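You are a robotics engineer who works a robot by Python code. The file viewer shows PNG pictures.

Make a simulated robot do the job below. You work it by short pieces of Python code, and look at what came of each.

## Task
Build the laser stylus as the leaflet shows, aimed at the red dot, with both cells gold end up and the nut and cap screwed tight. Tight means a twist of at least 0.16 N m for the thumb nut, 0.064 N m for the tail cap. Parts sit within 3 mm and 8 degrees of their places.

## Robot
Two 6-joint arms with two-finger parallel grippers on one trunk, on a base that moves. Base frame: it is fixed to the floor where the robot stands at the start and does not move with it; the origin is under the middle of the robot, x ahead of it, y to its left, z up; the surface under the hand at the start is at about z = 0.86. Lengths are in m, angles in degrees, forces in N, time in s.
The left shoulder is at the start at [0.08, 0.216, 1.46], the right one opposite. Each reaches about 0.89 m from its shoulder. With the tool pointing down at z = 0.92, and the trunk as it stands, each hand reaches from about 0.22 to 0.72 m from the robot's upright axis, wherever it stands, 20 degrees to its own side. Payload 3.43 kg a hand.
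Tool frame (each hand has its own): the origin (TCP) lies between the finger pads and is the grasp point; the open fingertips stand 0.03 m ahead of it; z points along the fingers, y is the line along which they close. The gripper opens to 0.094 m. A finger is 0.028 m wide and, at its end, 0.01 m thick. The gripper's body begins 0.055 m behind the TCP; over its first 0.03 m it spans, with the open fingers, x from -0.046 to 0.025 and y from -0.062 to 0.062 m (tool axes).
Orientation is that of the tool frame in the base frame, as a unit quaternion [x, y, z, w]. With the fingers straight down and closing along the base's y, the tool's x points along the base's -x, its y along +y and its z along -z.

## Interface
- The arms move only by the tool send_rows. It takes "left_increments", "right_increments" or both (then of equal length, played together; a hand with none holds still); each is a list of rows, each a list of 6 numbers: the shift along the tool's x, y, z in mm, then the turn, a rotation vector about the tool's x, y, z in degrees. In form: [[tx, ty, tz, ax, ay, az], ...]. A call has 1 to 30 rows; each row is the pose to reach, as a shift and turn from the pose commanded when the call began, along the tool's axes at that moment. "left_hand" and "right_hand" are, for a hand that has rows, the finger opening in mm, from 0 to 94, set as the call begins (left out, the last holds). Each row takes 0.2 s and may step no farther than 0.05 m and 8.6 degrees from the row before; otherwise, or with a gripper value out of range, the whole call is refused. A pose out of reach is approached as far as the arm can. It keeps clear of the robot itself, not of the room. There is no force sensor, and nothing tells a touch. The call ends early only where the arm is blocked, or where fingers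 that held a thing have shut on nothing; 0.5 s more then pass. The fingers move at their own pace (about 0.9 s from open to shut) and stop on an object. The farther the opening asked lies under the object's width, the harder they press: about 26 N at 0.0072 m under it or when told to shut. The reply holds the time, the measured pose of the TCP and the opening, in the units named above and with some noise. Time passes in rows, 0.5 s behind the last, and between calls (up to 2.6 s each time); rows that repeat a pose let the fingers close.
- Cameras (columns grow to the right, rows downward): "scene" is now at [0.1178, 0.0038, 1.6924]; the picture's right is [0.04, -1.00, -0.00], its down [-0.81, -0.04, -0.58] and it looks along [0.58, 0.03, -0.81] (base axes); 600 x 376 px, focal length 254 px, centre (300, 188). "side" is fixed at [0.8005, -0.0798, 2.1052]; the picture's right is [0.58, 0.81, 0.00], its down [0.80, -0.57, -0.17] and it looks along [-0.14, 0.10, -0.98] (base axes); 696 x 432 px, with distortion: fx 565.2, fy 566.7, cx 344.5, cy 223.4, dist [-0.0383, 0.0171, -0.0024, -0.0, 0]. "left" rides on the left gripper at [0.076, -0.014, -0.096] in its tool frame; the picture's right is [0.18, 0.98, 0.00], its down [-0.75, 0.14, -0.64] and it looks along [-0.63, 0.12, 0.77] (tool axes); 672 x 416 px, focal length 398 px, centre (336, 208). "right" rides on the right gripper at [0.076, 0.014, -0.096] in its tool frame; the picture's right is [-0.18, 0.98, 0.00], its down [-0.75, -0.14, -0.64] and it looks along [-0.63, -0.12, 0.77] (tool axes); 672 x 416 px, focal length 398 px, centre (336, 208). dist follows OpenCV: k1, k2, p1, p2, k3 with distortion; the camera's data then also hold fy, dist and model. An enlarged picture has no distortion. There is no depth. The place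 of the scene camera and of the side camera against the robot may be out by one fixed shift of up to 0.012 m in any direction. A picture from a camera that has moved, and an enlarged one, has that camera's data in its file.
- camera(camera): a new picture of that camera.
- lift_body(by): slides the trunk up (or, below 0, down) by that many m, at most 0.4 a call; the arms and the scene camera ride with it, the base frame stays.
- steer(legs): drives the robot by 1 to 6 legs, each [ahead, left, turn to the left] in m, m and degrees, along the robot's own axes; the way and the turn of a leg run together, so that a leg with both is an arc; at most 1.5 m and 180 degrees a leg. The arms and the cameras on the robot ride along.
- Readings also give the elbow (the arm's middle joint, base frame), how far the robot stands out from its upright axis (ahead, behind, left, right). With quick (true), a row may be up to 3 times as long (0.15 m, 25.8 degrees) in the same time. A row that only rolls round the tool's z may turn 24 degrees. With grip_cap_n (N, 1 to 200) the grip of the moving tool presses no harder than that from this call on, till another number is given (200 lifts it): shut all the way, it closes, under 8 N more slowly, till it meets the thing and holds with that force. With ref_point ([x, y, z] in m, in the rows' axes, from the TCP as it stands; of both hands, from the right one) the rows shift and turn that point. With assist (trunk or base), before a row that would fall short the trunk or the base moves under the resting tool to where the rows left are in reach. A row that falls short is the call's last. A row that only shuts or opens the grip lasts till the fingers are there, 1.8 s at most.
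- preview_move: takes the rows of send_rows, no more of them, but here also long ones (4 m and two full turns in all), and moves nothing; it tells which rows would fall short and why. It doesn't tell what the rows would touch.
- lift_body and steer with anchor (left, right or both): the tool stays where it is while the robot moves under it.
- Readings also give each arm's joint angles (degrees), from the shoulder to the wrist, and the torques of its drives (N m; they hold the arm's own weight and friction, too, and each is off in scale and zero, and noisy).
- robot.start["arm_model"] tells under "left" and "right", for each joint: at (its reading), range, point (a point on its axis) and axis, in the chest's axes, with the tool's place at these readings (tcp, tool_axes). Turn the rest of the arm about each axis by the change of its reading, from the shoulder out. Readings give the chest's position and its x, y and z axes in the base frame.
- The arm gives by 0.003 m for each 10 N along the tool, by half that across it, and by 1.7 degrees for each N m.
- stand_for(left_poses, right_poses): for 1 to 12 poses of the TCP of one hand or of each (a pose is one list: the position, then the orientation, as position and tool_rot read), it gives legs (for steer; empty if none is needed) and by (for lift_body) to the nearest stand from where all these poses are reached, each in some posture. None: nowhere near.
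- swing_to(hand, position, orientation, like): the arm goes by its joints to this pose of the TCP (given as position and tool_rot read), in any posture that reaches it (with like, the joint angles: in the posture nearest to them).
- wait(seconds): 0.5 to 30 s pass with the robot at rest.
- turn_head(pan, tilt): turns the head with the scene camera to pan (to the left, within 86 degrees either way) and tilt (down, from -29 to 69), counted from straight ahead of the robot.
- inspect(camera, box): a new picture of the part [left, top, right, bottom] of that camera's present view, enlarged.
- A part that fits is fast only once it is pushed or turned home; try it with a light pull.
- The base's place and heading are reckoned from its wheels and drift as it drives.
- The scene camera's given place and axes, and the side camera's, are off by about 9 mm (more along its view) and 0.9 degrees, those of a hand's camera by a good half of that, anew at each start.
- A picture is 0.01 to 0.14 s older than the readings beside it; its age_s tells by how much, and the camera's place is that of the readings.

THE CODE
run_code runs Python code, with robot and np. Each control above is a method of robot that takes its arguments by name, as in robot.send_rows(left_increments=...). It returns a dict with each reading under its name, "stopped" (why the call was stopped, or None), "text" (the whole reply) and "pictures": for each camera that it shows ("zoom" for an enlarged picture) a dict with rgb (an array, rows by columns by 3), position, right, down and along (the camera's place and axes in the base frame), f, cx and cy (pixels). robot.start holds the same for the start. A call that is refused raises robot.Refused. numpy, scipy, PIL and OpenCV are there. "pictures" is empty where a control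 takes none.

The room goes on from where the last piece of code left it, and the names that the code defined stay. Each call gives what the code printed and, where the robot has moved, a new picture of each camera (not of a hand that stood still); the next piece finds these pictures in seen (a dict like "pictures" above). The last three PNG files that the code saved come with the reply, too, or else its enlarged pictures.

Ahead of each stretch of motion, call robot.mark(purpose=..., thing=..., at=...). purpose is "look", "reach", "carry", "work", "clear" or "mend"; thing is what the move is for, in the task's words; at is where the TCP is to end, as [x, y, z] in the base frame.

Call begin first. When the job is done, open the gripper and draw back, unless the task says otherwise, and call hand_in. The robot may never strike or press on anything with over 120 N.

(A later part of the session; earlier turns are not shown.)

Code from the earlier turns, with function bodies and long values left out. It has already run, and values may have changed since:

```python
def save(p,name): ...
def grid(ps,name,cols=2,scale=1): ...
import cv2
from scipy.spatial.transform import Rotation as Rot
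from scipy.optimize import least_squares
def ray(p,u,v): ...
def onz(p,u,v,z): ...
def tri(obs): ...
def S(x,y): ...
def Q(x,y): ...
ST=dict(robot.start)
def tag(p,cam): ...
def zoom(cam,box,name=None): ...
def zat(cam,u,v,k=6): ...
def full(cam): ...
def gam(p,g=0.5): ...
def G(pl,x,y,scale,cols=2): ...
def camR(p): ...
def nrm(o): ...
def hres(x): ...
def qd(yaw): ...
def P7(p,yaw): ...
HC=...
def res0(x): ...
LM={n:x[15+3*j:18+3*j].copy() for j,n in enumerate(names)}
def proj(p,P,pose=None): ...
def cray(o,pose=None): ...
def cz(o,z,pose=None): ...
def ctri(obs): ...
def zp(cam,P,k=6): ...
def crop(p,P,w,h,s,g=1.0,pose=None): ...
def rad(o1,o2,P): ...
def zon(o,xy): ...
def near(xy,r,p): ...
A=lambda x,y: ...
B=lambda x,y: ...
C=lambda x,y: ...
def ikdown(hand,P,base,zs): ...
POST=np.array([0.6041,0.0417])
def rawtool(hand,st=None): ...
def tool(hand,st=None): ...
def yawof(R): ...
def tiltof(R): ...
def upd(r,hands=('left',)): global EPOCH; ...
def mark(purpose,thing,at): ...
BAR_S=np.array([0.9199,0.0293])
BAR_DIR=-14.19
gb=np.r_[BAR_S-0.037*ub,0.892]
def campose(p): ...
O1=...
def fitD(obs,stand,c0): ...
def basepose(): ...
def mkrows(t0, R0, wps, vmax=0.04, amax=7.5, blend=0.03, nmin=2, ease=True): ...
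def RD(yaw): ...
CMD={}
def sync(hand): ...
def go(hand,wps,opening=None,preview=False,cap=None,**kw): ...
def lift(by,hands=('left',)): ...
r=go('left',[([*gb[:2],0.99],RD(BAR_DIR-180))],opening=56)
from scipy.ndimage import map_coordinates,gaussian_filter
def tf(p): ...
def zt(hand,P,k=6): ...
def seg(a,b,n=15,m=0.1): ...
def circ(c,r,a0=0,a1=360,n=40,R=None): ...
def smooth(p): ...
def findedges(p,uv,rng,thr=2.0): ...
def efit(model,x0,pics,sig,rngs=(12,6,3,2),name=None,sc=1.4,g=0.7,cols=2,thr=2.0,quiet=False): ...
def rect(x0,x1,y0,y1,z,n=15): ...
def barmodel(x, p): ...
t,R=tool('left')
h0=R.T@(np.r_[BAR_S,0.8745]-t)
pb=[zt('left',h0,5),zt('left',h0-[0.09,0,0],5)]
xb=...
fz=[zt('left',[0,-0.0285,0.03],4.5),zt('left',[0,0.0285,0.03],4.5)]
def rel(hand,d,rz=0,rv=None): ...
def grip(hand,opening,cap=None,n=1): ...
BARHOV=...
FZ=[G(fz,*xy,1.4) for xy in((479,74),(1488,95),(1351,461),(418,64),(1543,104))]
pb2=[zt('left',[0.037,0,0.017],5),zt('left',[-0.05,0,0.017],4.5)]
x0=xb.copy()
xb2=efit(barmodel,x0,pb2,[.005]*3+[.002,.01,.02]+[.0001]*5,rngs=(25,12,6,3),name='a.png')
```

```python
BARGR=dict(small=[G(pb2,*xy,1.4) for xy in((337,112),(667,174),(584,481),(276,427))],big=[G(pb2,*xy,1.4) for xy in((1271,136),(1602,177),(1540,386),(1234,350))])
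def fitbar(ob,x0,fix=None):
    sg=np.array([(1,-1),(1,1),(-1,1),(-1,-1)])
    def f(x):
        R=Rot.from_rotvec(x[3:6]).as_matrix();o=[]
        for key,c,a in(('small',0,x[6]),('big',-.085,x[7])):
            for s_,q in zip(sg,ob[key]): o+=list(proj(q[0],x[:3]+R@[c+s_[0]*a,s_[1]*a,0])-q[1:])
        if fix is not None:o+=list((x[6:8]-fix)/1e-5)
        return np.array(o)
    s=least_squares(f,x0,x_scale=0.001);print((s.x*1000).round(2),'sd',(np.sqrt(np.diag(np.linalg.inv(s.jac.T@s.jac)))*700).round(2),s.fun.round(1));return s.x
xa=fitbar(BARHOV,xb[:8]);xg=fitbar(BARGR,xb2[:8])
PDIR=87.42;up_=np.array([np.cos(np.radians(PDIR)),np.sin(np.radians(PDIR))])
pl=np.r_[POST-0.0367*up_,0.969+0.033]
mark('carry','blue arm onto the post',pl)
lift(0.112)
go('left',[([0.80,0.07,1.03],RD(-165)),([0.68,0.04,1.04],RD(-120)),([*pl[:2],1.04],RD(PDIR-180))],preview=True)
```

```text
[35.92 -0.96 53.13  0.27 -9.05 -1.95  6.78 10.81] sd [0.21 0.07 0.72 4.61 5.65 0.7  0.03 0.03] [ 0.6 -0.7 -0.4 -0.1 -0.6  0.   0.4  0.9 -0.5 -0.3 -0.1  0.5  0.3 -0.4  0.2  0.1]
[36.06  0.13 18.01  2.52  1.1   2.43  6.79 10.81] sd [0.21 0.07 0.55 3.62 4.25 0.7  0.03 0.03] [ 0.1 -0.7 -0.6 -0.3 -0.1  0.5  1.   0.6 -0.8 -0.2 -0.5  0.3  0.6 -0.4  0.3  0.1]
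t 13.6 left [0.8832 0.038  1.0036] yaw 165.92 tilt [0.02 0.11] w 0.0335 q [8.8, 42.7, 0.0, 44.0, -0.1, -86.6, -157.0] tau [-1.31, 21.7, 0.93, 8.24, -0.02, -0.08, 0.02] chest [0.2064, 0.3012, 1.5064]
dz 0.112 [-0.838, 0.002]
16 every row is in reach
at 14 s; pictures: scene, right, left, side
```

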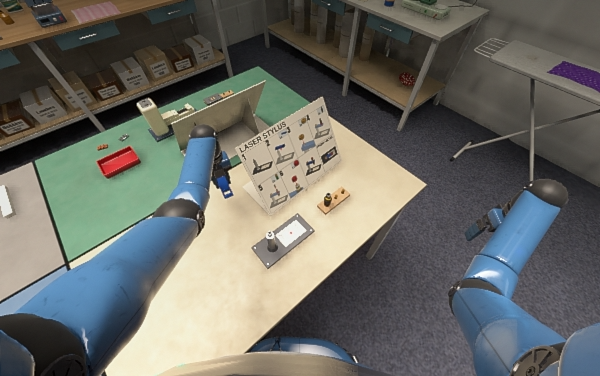

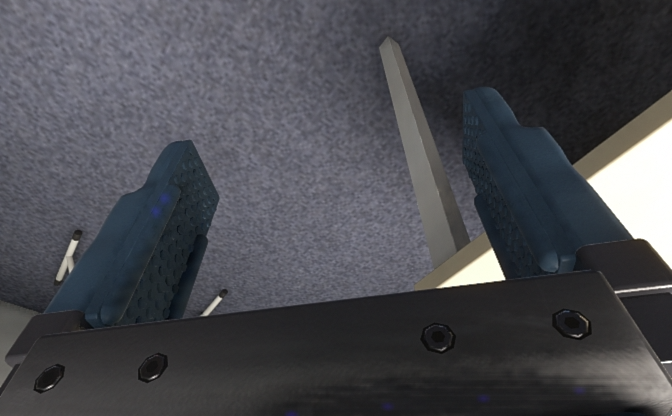

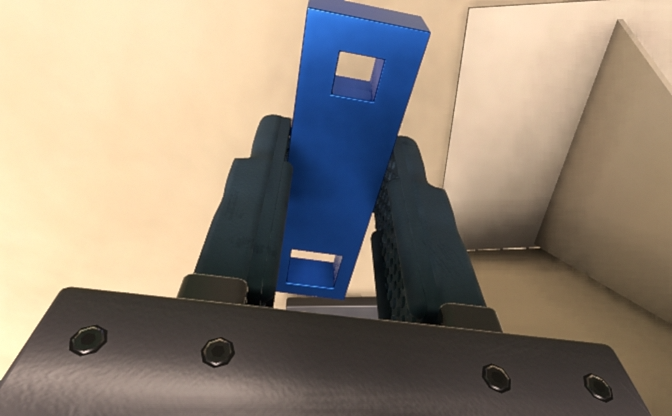

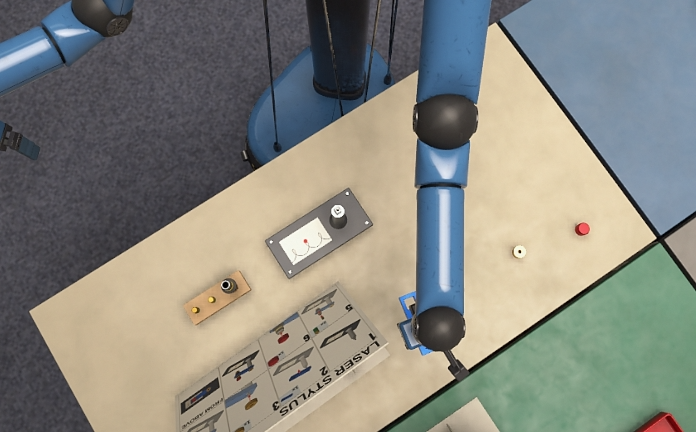

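```python
nx=np.array([up_[1],-up_[0]])
go('left',[([0.80,0.06,1.03],RD(-160)),([*(pl[:2]+0.032*nx),1.039],RD(PDIR-180))])
t,R=tool('left');pt=R.T@(np.r_[POST,0.9825]-t);print(pt)
pp=[zt('left',pt,4.5),zt('left',[0.037,0,0.017],5)];grid([gam(p,.8) for p in pp],'a.png',2,1.4)
```

```text
t 17.2 left [0.6355 0.003  1.0415] yaw -92.50 tilt [-0.01 -0.32] w 0.0335 q [-14.4, 16.0, 0.0, 94.6, 0.2, -110.3, -32.3] tau [-0.85, 14.91, 1.08, 7.7, 0.04, 0.0, 0.0] chest [0.2059, 0.3015, 1.5064]
16 rows; reading - command mm [ 1.1 -0.6  2.5]
[ 0.0376 -0.033   0.0588]
at 17 s; pictures: scene, left, side, a.png
```

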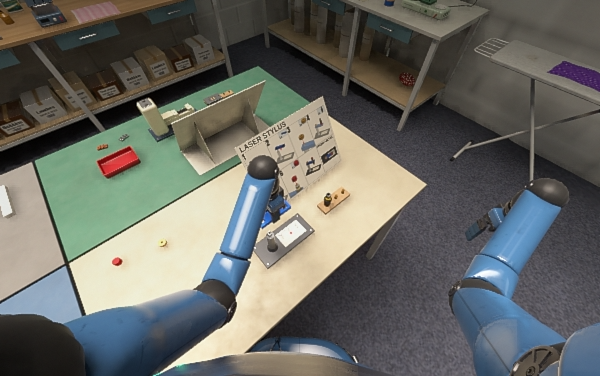

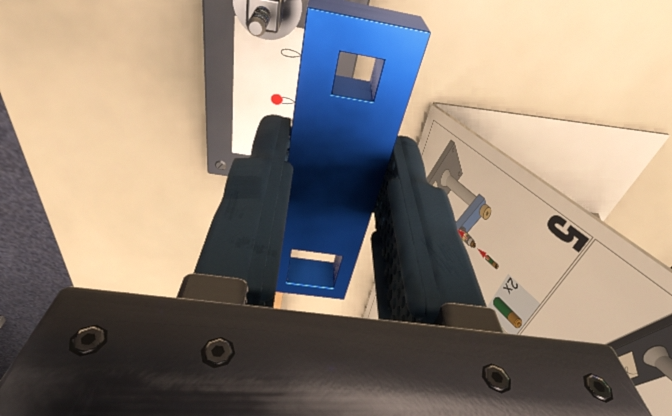

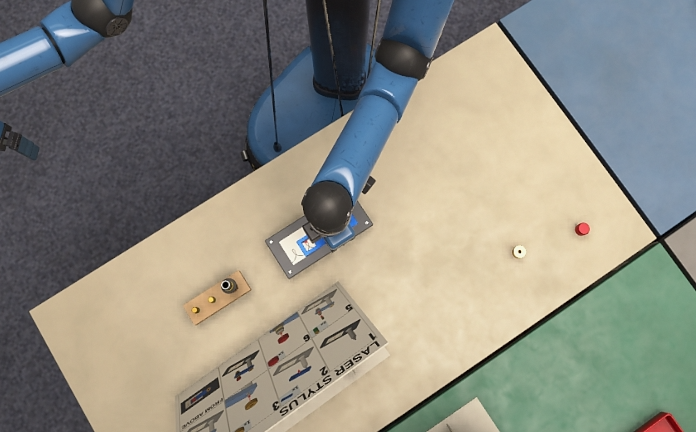

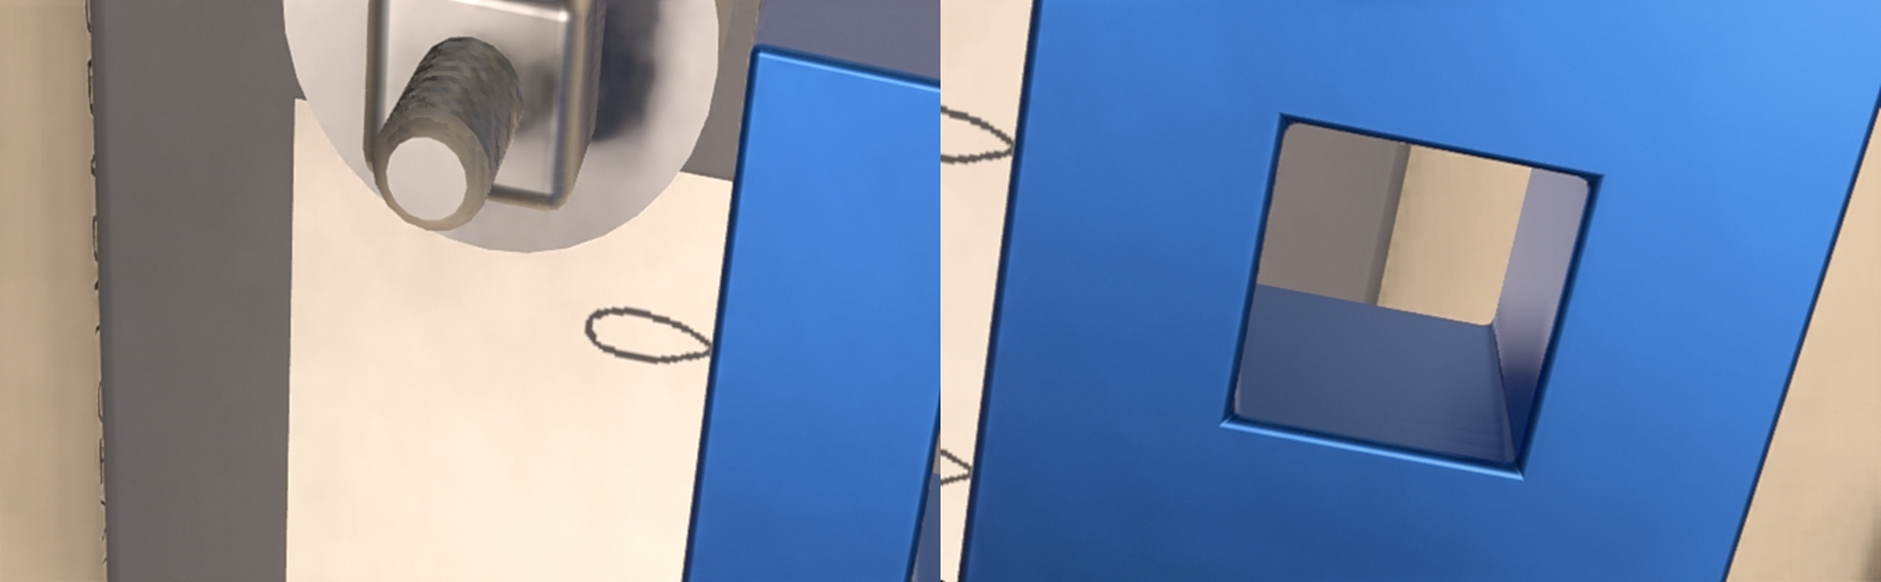

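```python
RP=np.array([[up_[0],-up_[1],0],[up_[1],up_[0],0],[0,0,1]])  # plate frame: x along post-from-dot, z up; origin post axis at z=0
OP=np.r_[POST,0]
for n in('dot','scr_nl','scr_fl','scr_fr','scr_nr','pap_fl','pap_fr','pap_nr','pap_nl'):print(n,RP.T@(LM[n]-OP))
FLIP=np.diag([1,-1,-1.])
def platepose(x): # x: shoulder centre in tool frame, rotvec ; plate axes in tool
    return x[:3],Rot.from_rotvec(x[3:6]).as_matrix()@FLIP
def pm1(x,p):
    o,R=platepose(x);rs,hs,rt,hp,rd=x[6:11]
    if p is pp[0]: cs=[circ((0,0,0),rs,95,130,14),circ((0,0,0),rs,165,265,40),circ((0,0,hs),rt,0,350,30),seg((-.036,.03,hp),(-.10,.03,hp),20,.02),seg((-.035,-.009,hp),(-.035,-.012,hp),5)]
    else: cs=[circ((-.085,0,hp),rd,-50,230,30),seg((-.06,.03,hp),(-.134,.03,hp),20,.02),seg((-.135,.029,hp),(-.135,.018,hp),10)]
    return [o+c@R.T for c in cs]
t,R=tool('left');pd_=zt('left',R.T@(LM['dot']+[-0.015,-0.025,0]-t),4)
x0=np.r_[R.T@(np.r_[POST,0.969]-t),Rot.from_matrix(R.T@RP@FLIP).as_rotvec(),.013,.030,.0018,-.0978,.004];print(x0)
sT=cz(G(pp,426,179,1.4),x0[2]-.03);print(sT);x0[:2]=sT[:2]
xp=efit(pm1,x0,[pp[0],pd_],[.004]*3+[.004,.004,.01]+[.00005,.0003,.0005,.0005,.0005],rngs=(20,10,5,3),name='a.png')
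```

```text
dot [-0.0853  0.0003  0.8718]
scr_nl [0.0493 0.0392 0.8726]
scr_fl [ 0.0491 -0.0384  0.8726]
scr_fr [-0.1491 -0.0386  0.8726]
scr_nr [-0.1492  0.0394  0.8726]
pap_fl [-0.0347 -0.0297  0.8718]
pap_fr [-0.1352 -0.03    0.8718]
pap_nr [-0.1352  0.0301  0.8718]
pap_nl [-0.035   0.0302  0.8718]
[ 0.0377 -0.033   0.0723  0.0001  0.0057  0.0014  0.013   0.03    0.0018 -0.0978  0.004 ]
[ 0.0369 -0.0329  0.0423]
n 160 mad px 0.24 
 x*1000 [ 37.57 -32.7   70.69   0.47   6.32  -0.86  13.    30.71   2.2  -97.31   4.08] 
 sd [0.1  0.04 0.37 1.08 1.94 0.75 0.03 0.23 0.02 0.66 0.03]
at 17 s; pictures: a.png
```

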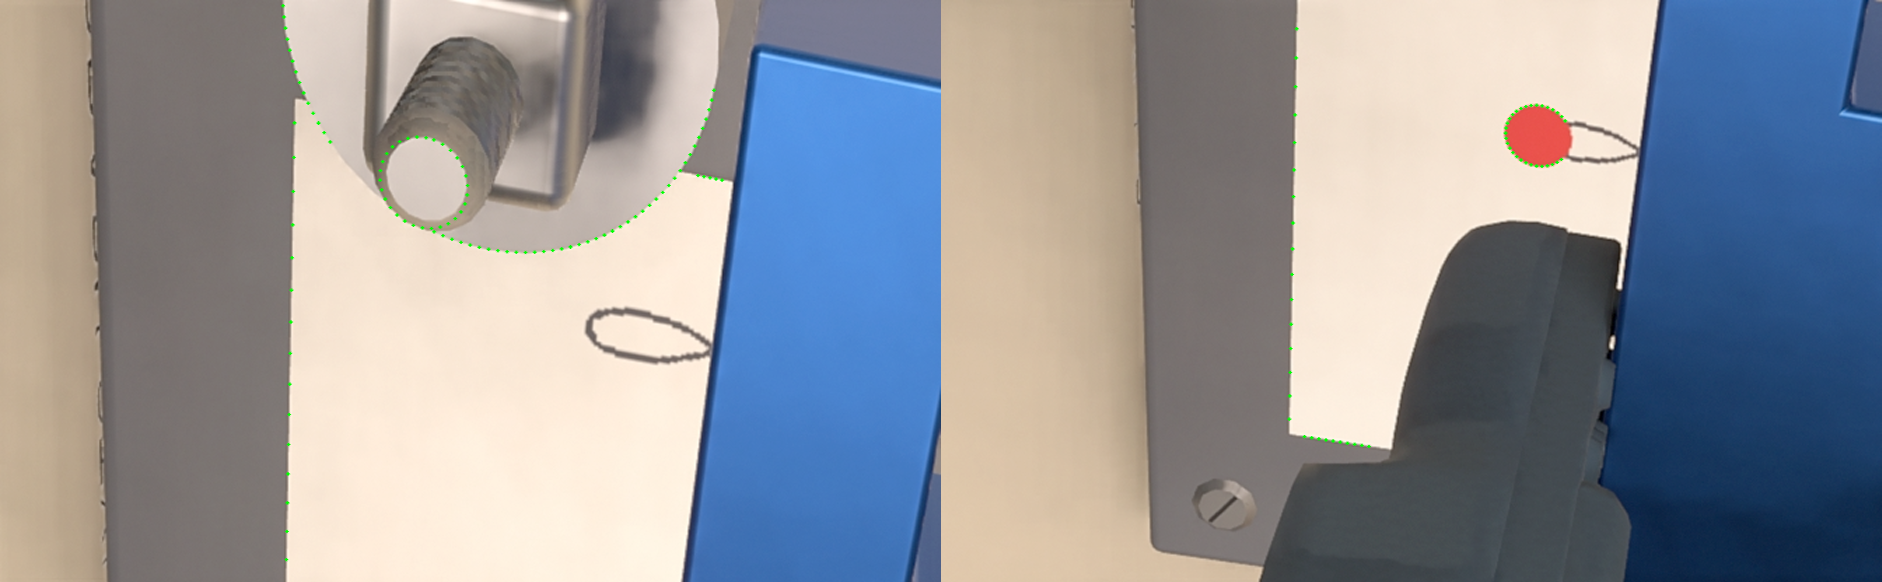

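```python
x0=xp.copy();x0[8]=0.002;x0[7]=0.030
xp=efit(pm1,x0,[pp[0],pd_],[.004]*3+[.004,.004,.01]+[.00005,.0003,.0002,.0005,.0005],rngs=(3,2,2))
go('left',[rel('left',[0.0012,-0.0328,0.001]),rel('left',[0.0012,-0.0328,0.019])],vmax=0.02,blend=0.005)
pp2=[zt('left',[0.037,0,0.017],6)];grid([gam(p,.8) for p in pp2],'a.png',1,2.5)
```

```text
n 160 mad px 0.23 
 x*1000 [ 37.53 -32.7   70.81   0.91   6.69  -1.38  13.    29.98   2.02 -97.19   4.08] 
 sd [0.09 0.04 0.33 0.7  1.23 0.64 0.03 0.16 0.01 0.41 0.03]
t 18.7 left [0.6019 0.0059 1.0218] yaw -92.58 tilt [-0.01 -0.32] w 0.0335 q [-18.2, 12.5, 0.0, 96.0, 0.2, -108.3, -28.6] tau [-1.26, 13.13, 0.9, 8.33, -0.03, -0.05, 0.0] chest [0.2061, 0.3014, 1.5064]
5 rows; reading - command mm [ 0.2 -0.4  1.8]
at 19 s; pictures: scene, left, side, a.png
```

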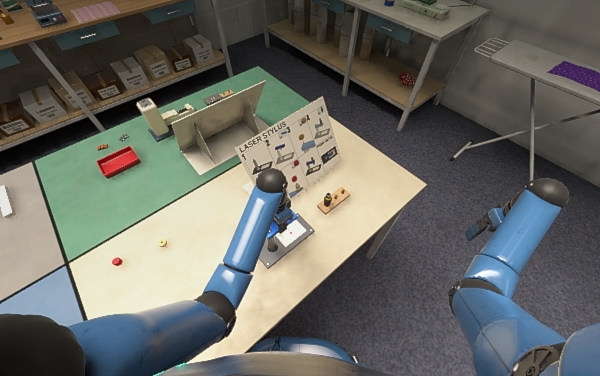

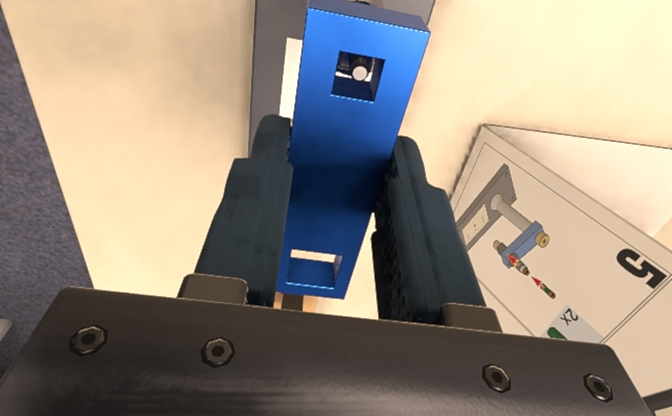

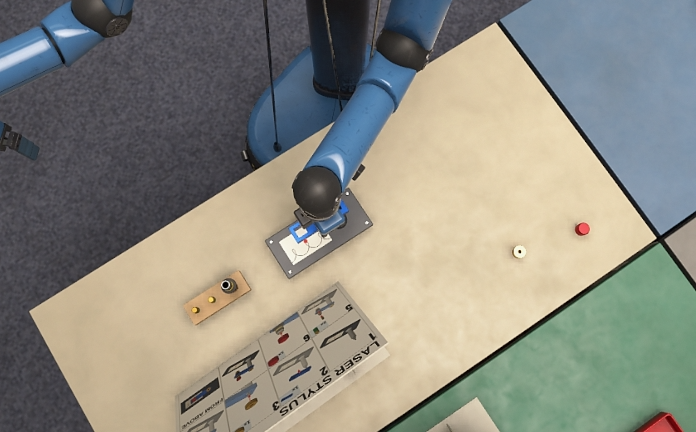

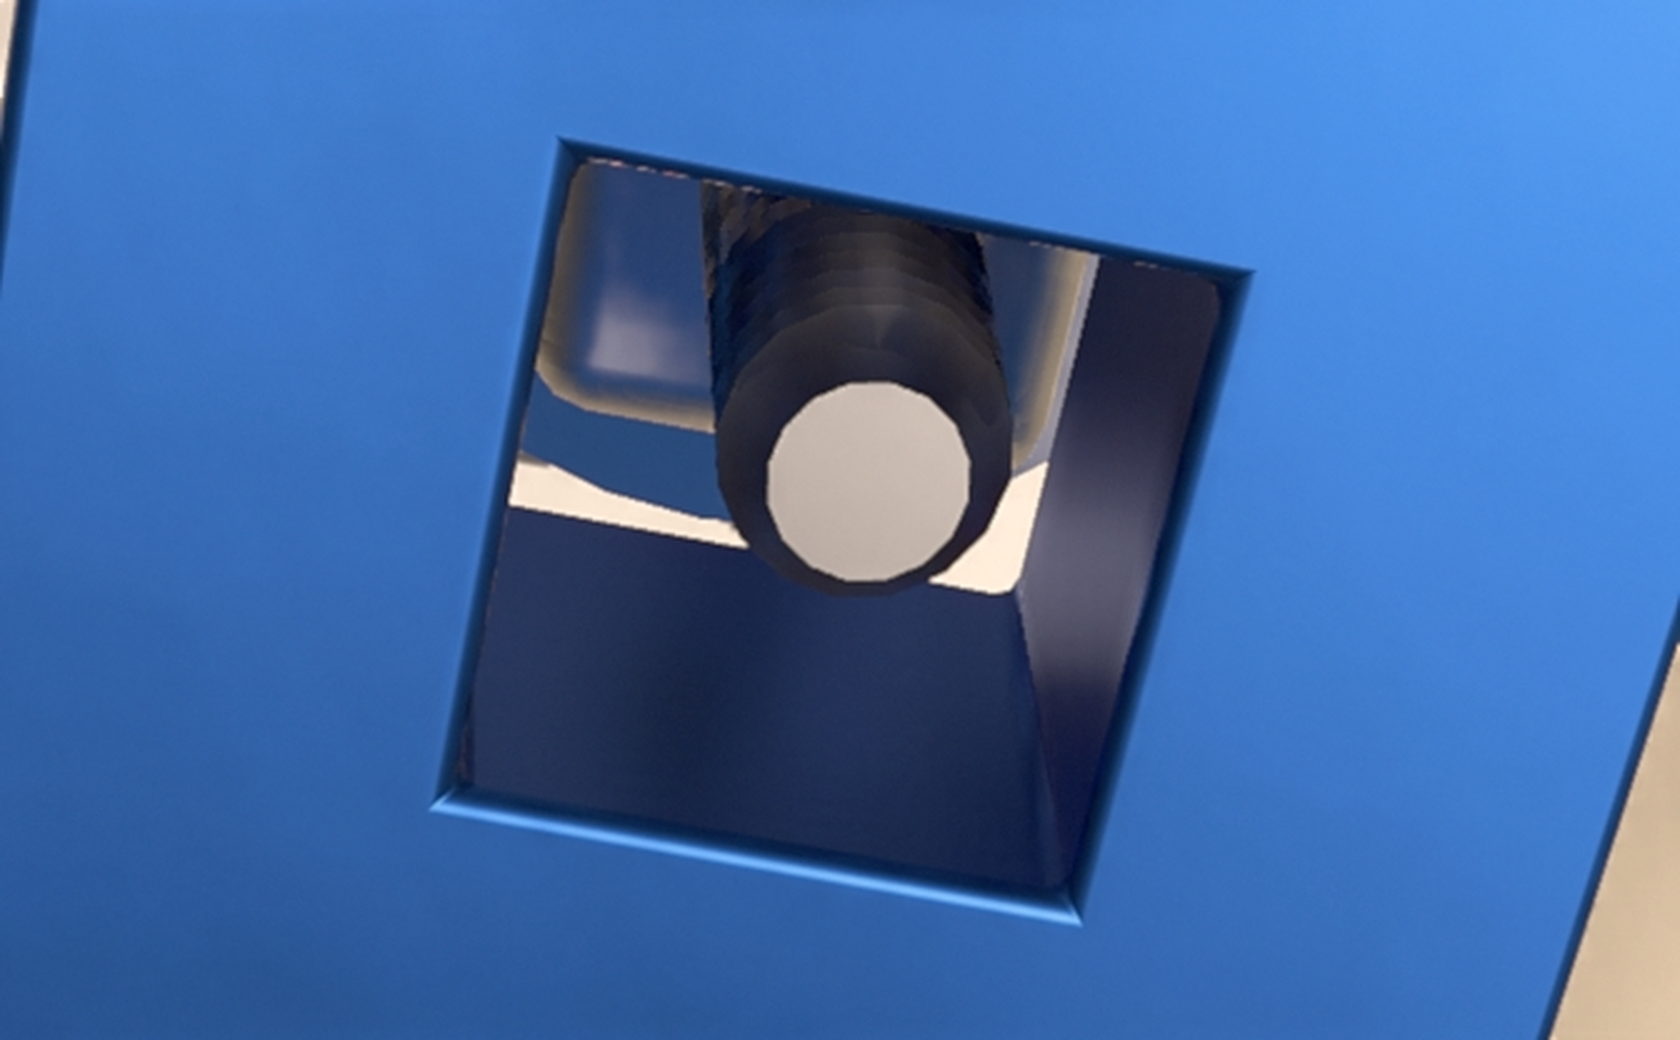

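```python
E=lambda x,y:G(pp2,x,y,2.5,1)
print(np.mean([cz(E(*xy),0.018) for xy in((557,135),(1258,269),(1083,927),(428,811))],0))
for z in(0.021,0.0218,0.0226):print(cz(E(869,481),z))
xs_=efit(lambda x,p:[circ(x[:3],0.00202,0,350,50)],cz(E(869,481),0.0218),pp2,[.003]*3,rngs=(4,2))
print('hole bottom edges',cz(E(640,530),0.0337),cz(E(1035,515),0.0337),' square edges',cz(E(650,422),0.0385),cz(E(1070,350),0.0385))
```

```text
[0.0361 0.0001 0.018 ]
[0.0364 0.001  0.021 ]
[0.0361 0.0011 0.0218]
[0.0358 0.0012 0.0226]
n 50 mad px 0.21 
 x*1000 [36.3   0.99 21.17] 
 sd [0.12 0.04 0.31]
hole bottom edges [ 0.0297 -0.0021  0.0337] [0.0316 0.0065 0.0337]  square edges [ 0.0303 -0.0019  0.0385] [0.0337 0.0071 0.0385]
at 19 s; pictures: none, as the robot has not moved
```

```python
def rows_(hand,rows,opening=None,cap=None,ref=None):
    a={hand+'_increments':[[float(v_) for v_ in r_] for r_ in rows]}
    if opening is not None:a[hand+'_hand']=opening
    if cap is not None:a['grip_cap_n']=cap
    r=upd(robot.send_rows(**a),(hand,));l=np.array(rows[-1],float);CMD[hand]=rel(hand,l[:3]/1000,rv=np.radians(l[3:]))
    print('reading - command mm',(1000*(tool(hand)[0]-CMD[hand][0])).round(1));return r
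rows_('left',[[.2,.9,1,0,0,0],[.2,.9,3,0,0,0],[.2,.9,6,0,0,0]])
pp2=[zt('left',[0.037,0,0.017],6)]
xs_=efit(lambda x,p:[circ(x[:3],0.00202,0,350,50)],[.0361,.0001,.0152],pp2,[.003]*3,rngs=(16,8,4,2),name='a.png',sc=2.5,g=.8)
```

```text
t 19.5 left [0.6029 0.0055 1.0152] yaw -92.58 tilt [ 0.07 -0.25] w 0.0335 q [-18.0, 12.4, 0.0, 95.2, 0.2, -107.3, -28.8] tau [-1.04, 13.47, 1.0, 7.75, -0.1, -0.08, 0.08] chest [0.2059, 0.3015, 1.5064]
reading - command mm [ 0.3 -0.9  1.2]
n 50 mad px 0.25 
 x*1000 [35.84 -0.32 16.74] 
 sd [0.12 0.04 0.31]
at 19 s; pictures: scene, left, side
```

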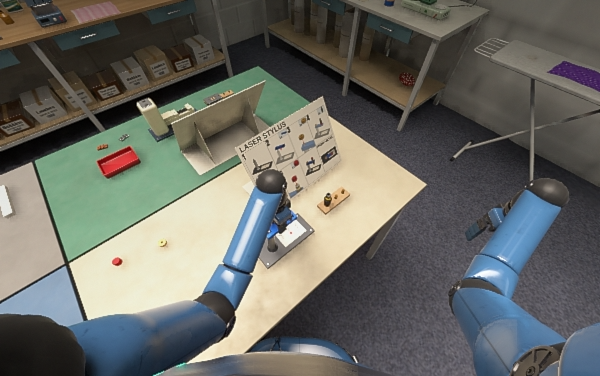

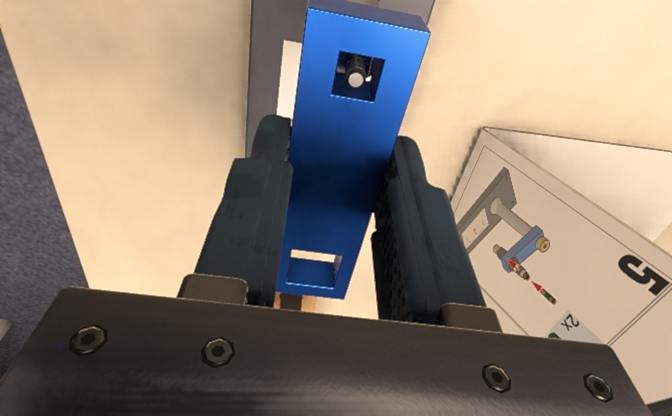

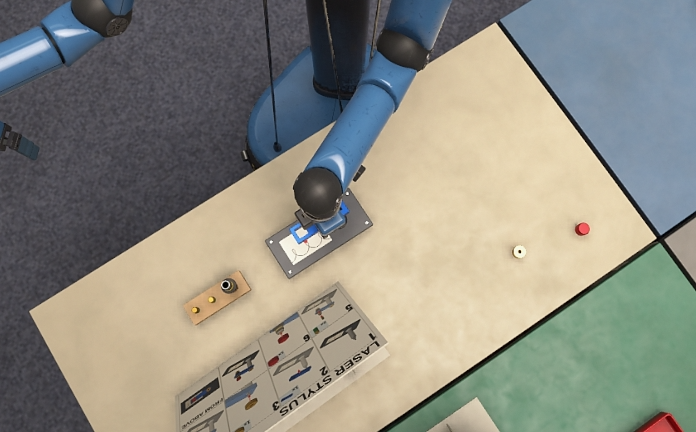

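```python
import os,itertools
_cnt=itertools.count()
_grid=grid
def grid(ps_,name,cols=2,scale=1): _grid(ps_,'p%03d_%s'%(next(_cnt),name),min(cols,len(ps_)),scale)
xs_=efit(lambda x,p:[circ(x[:3],0.00202,0,350,50)],[.0361,.0001,.0152],pp2,[.003]*3,rngs=(16,8,4,2),name='a.png',sc=2.5,g=.8)
```

```text
n 50 mad px 0.25 
 x*1000 [35.84 -0.32 16.74] 
 sd [0.12 0.04 0.31]
at 19 s; pictures: p000_a.png
```

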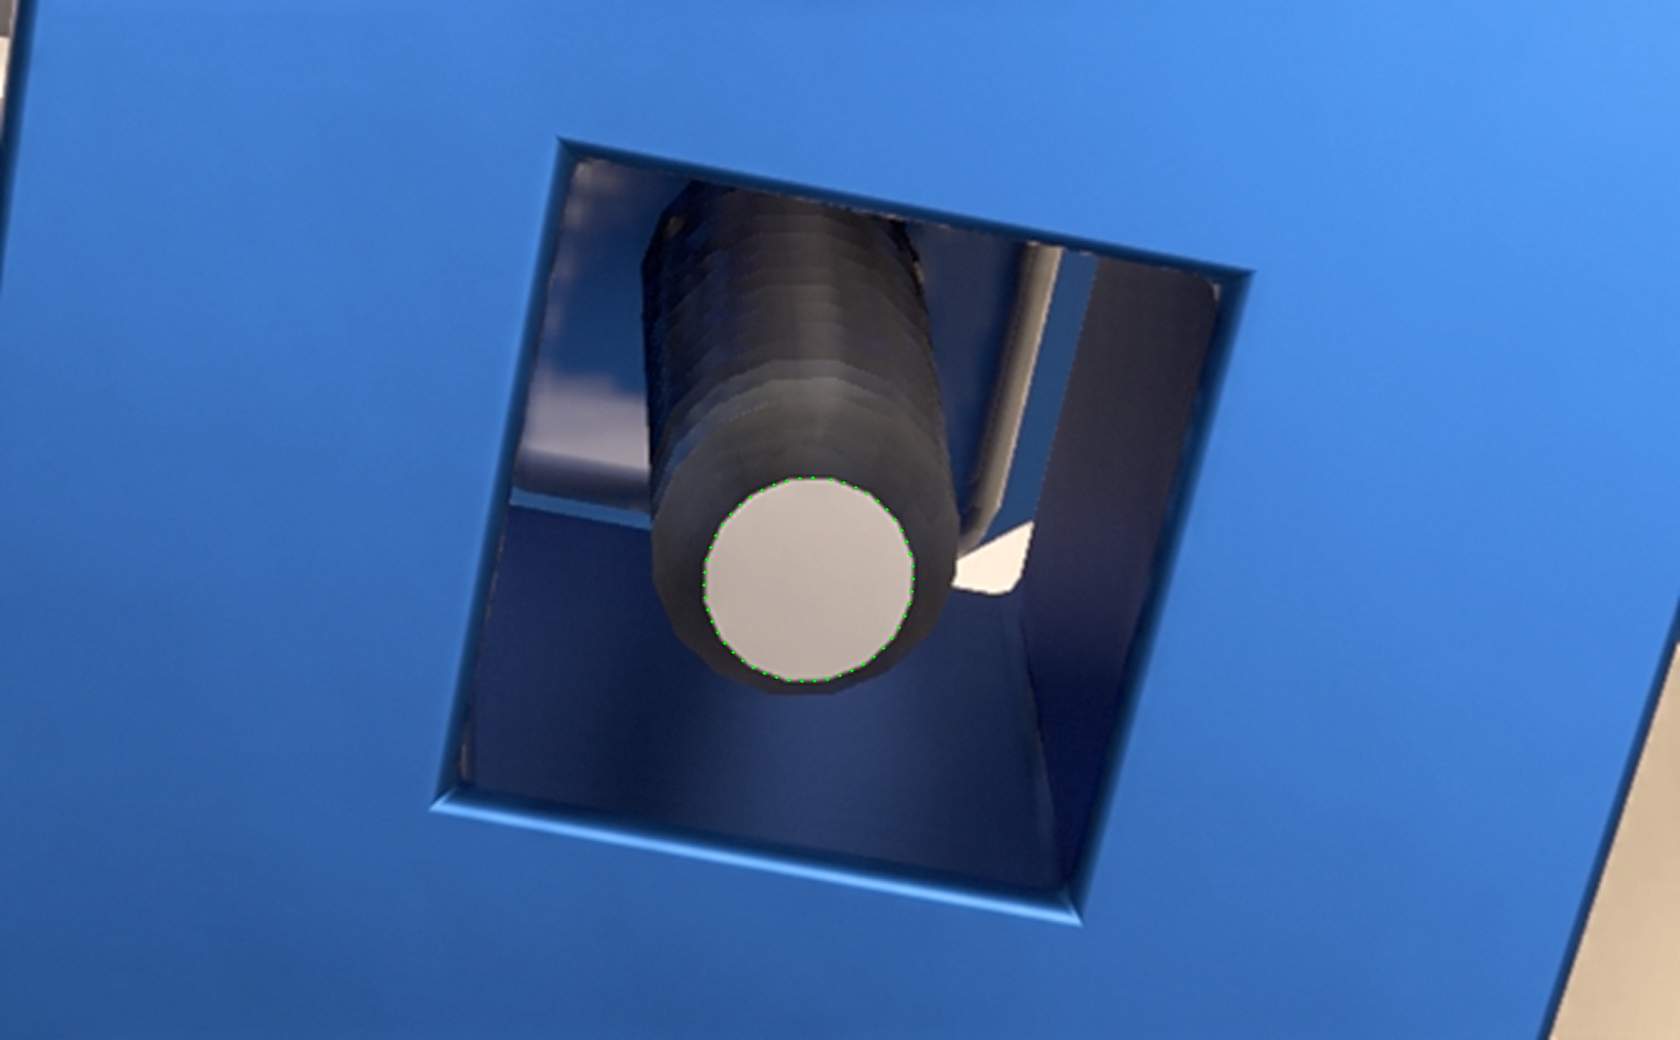

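```python
rows_('left',[[0,-.25,3,0,0,0],[0,-.25,7,0,0,0],[0,-.25,10.5,0,0,0],[0,-.25,12.6,0,0,0]])
pp2=[zt('left',[0.037,0,0.014],6)]
xs_=efit(lambda x,p:[circ(x[:3],0.00202,0,350,50)],[.0361,.0001,.004],pp2,[.003]*3,rngs=(16,8,4,2),name='a.png',sc=2,g=.8)
print(proj(pp2[0],[[.0361+.00679*a,.0001+.00679*b,.018] for a,b in((1,-1),(1,1),(-1,1),(-1,-1))])*2)
```

```text
t 20.5 left [0.601  0.0051 1.0035] yaw -92.58 tilt [ 0.07 -0.25] w 0.0335 q [-18.1, 12.2, 0.0, 93.1, 0.2, -105.1, -28.7] tau [-1.65, 13.26, 1.26, 7.78, -0.1, -0.04, 0.09] chest [0.2043, 0.3021, 1.5053]
reading - command mm [-1.3 -1.3  2.1]
n 50 mad px 0.23 
 x*1000 [36.08 -0.13  4.96] 
 sd [0.11 0.04 0.26]
[[ 439.6538   48.5892]
 [1009.4002  156.0606]
 [ 868.469   689.8328]
 [ 337.8451  597.368 ]]
at 20 s; pictures: scene, left, side, p001_a.png
```

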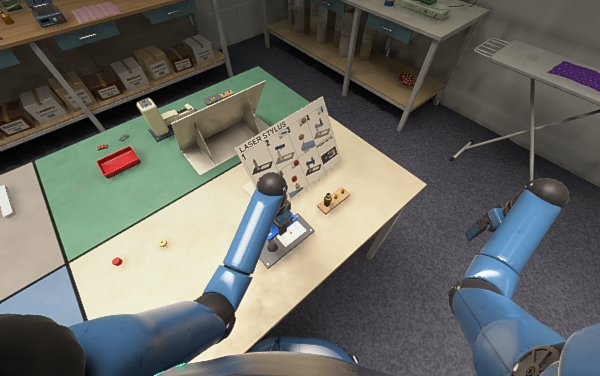

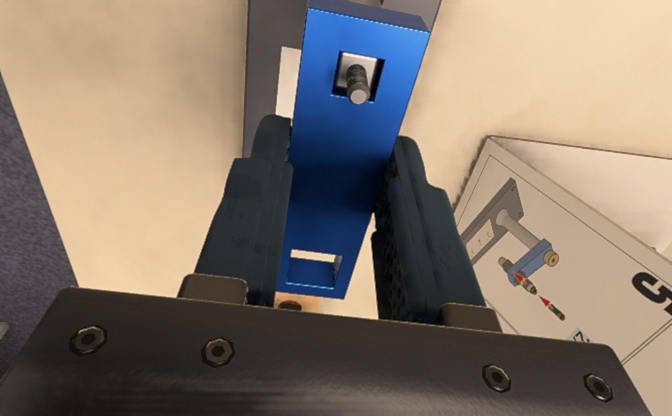

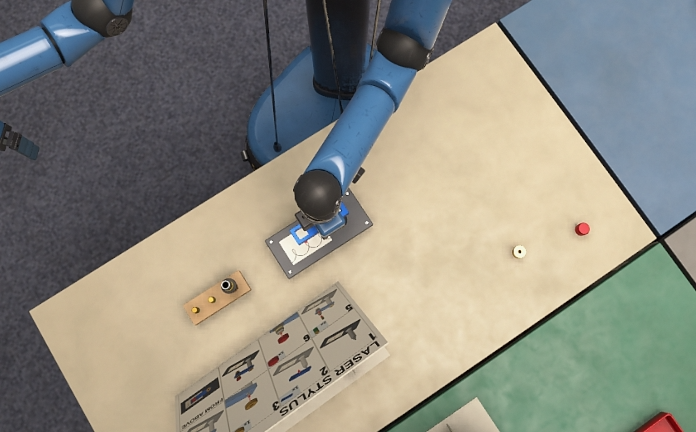

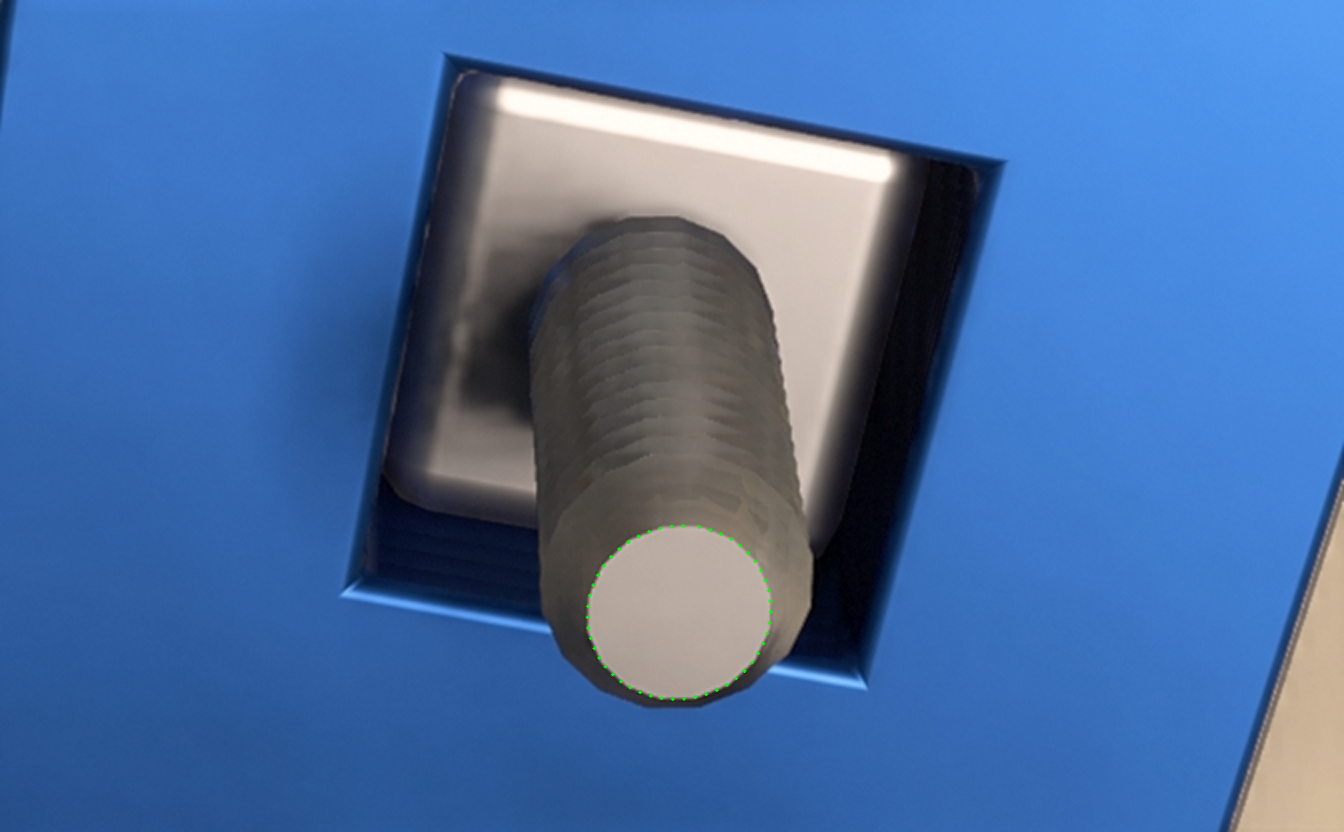

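```python
rows_('left',[[0,0,1.2,0,0,0],[0,0,2.2,0,0,0]])
pp2=[zt('left',[0.037,0,0.014],6)]
xs_=efit(lambda x,p:[circ(x[:3],0.00202,0,350,50)],[.0361,.0001,.004],pp2,[.003]*3,rngs=(16,8,4,2),name='a.png',sc=2,g=.8)
```

```text
t 21.1 left [0.6007 0.0051 1.0032] yaw -92.74 tilt [-0.16  0.17] w 0.0334 q [-18.2, 12.4, 0.0, 92.8, 0.0, -105.3, -28.7] tau [-1.45, 11.29, 1.06, 6.09, 0.02, 0.43, 0.08] chest [0.2042, 0.3023, 1.5053]
reading - command mm [-1.6 -1.3  4. ]
n 50 mad px 0.23 
 x*1000 [36.07  0.08  3.99] 
 sd [0.11 0.04 0.26]
at 21 s; pictures: scene, side, p002_a.png
```

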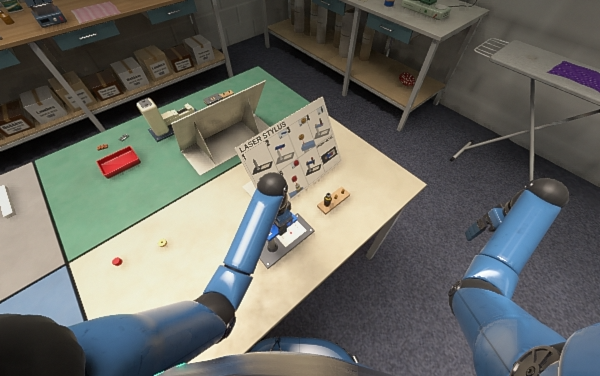

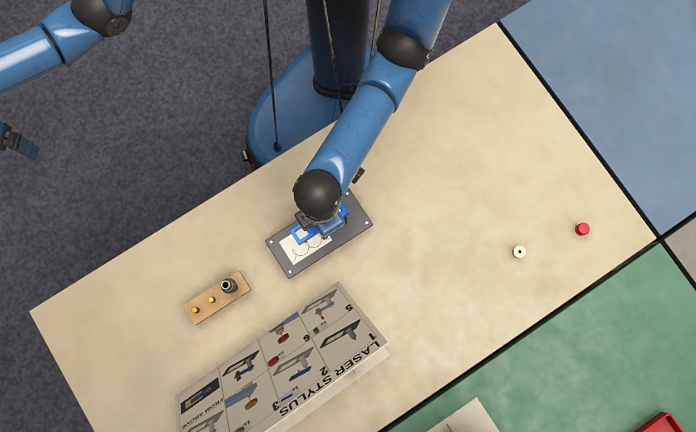

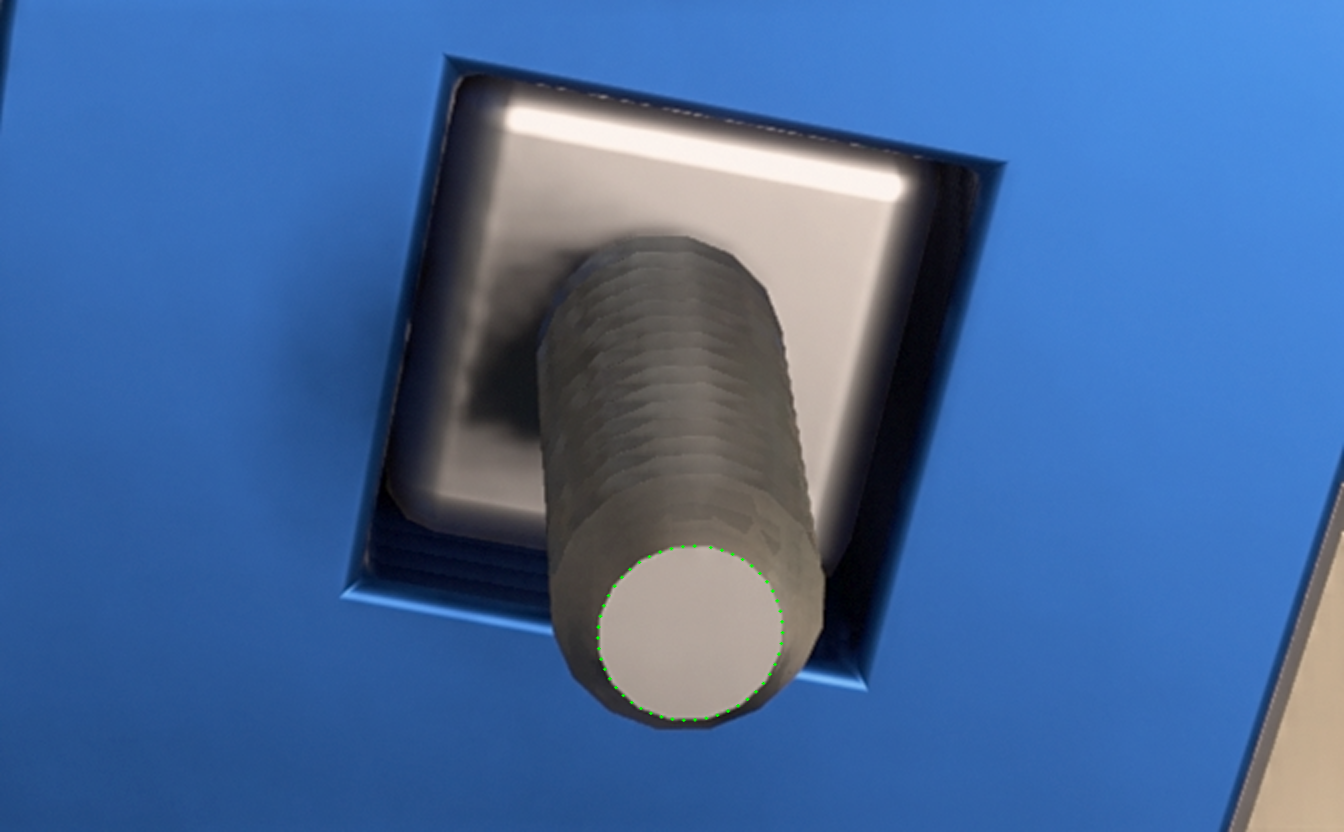

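```python
t=CMD['left'][0]
mark('clear','blue arm',[t[0],t[1],1.04])
grip('left',52)
NUT=LM['nut']
mark('reach','thumb nut',[NUT[0],NUT[1],0.893])
wp=[([t[0],t[1],1.042],CMD['left'][1]),([t[0]+0.07,t[1]+0.06,1.042],RD(-76)),([NUT[0]-0.01,NUT[1]-0.01,0.965],RD(5)),([NUT[0],NUT[1],0.92],RD(5))]
go('left',wp,blend=0.015)
t,R=tool('left');n0=R.T@(NUT-t);print(n0)
pn=[zt('left',n0+[0,0,.004],4)];grid([gam(p,.8) for p in pn],'a.png',1,2)
vv=[crop(zp(c,[0.602,0,0.98]),[0.602,0,0.98],900,700,s,.8) for c,s in(('scene',3.3),('side',2.1))];grid(vv,'b.png')
```

```text
t 21.9 left [0.6014 0.0044 1.0017] yaw -92.74 tilt [-0.07  0.25] w 0.0525 q [-18.2, 12.4, 0.0, 92.5, 0.0, -105.0, -28.7] tau [-1.08, 12.33, 0.95, 7.91, 0.07, 0.09, 0.02] chest [0.2045, 0.302, 1.5052]
t 25.9 left [0.8924 0.3222 0.9218] yaw 5.21 tilt [0. 0.] w 0.0525 q [37.6, 21.8, 0.0, 64.5, 0.1, -86.4, 13.3] tau [-1.57, 15.55, 0.99, 7.7, -0.07, 0.03, 0.0] chest [0.2048, 0.302, 1.5052]
18 rows; reading - command mm [ 1.  -1.   1.8]
[0.0009 0.001  0.0484]
at 26 s; pictures: scene, left, side, p003_a.png, p004_b.png
```

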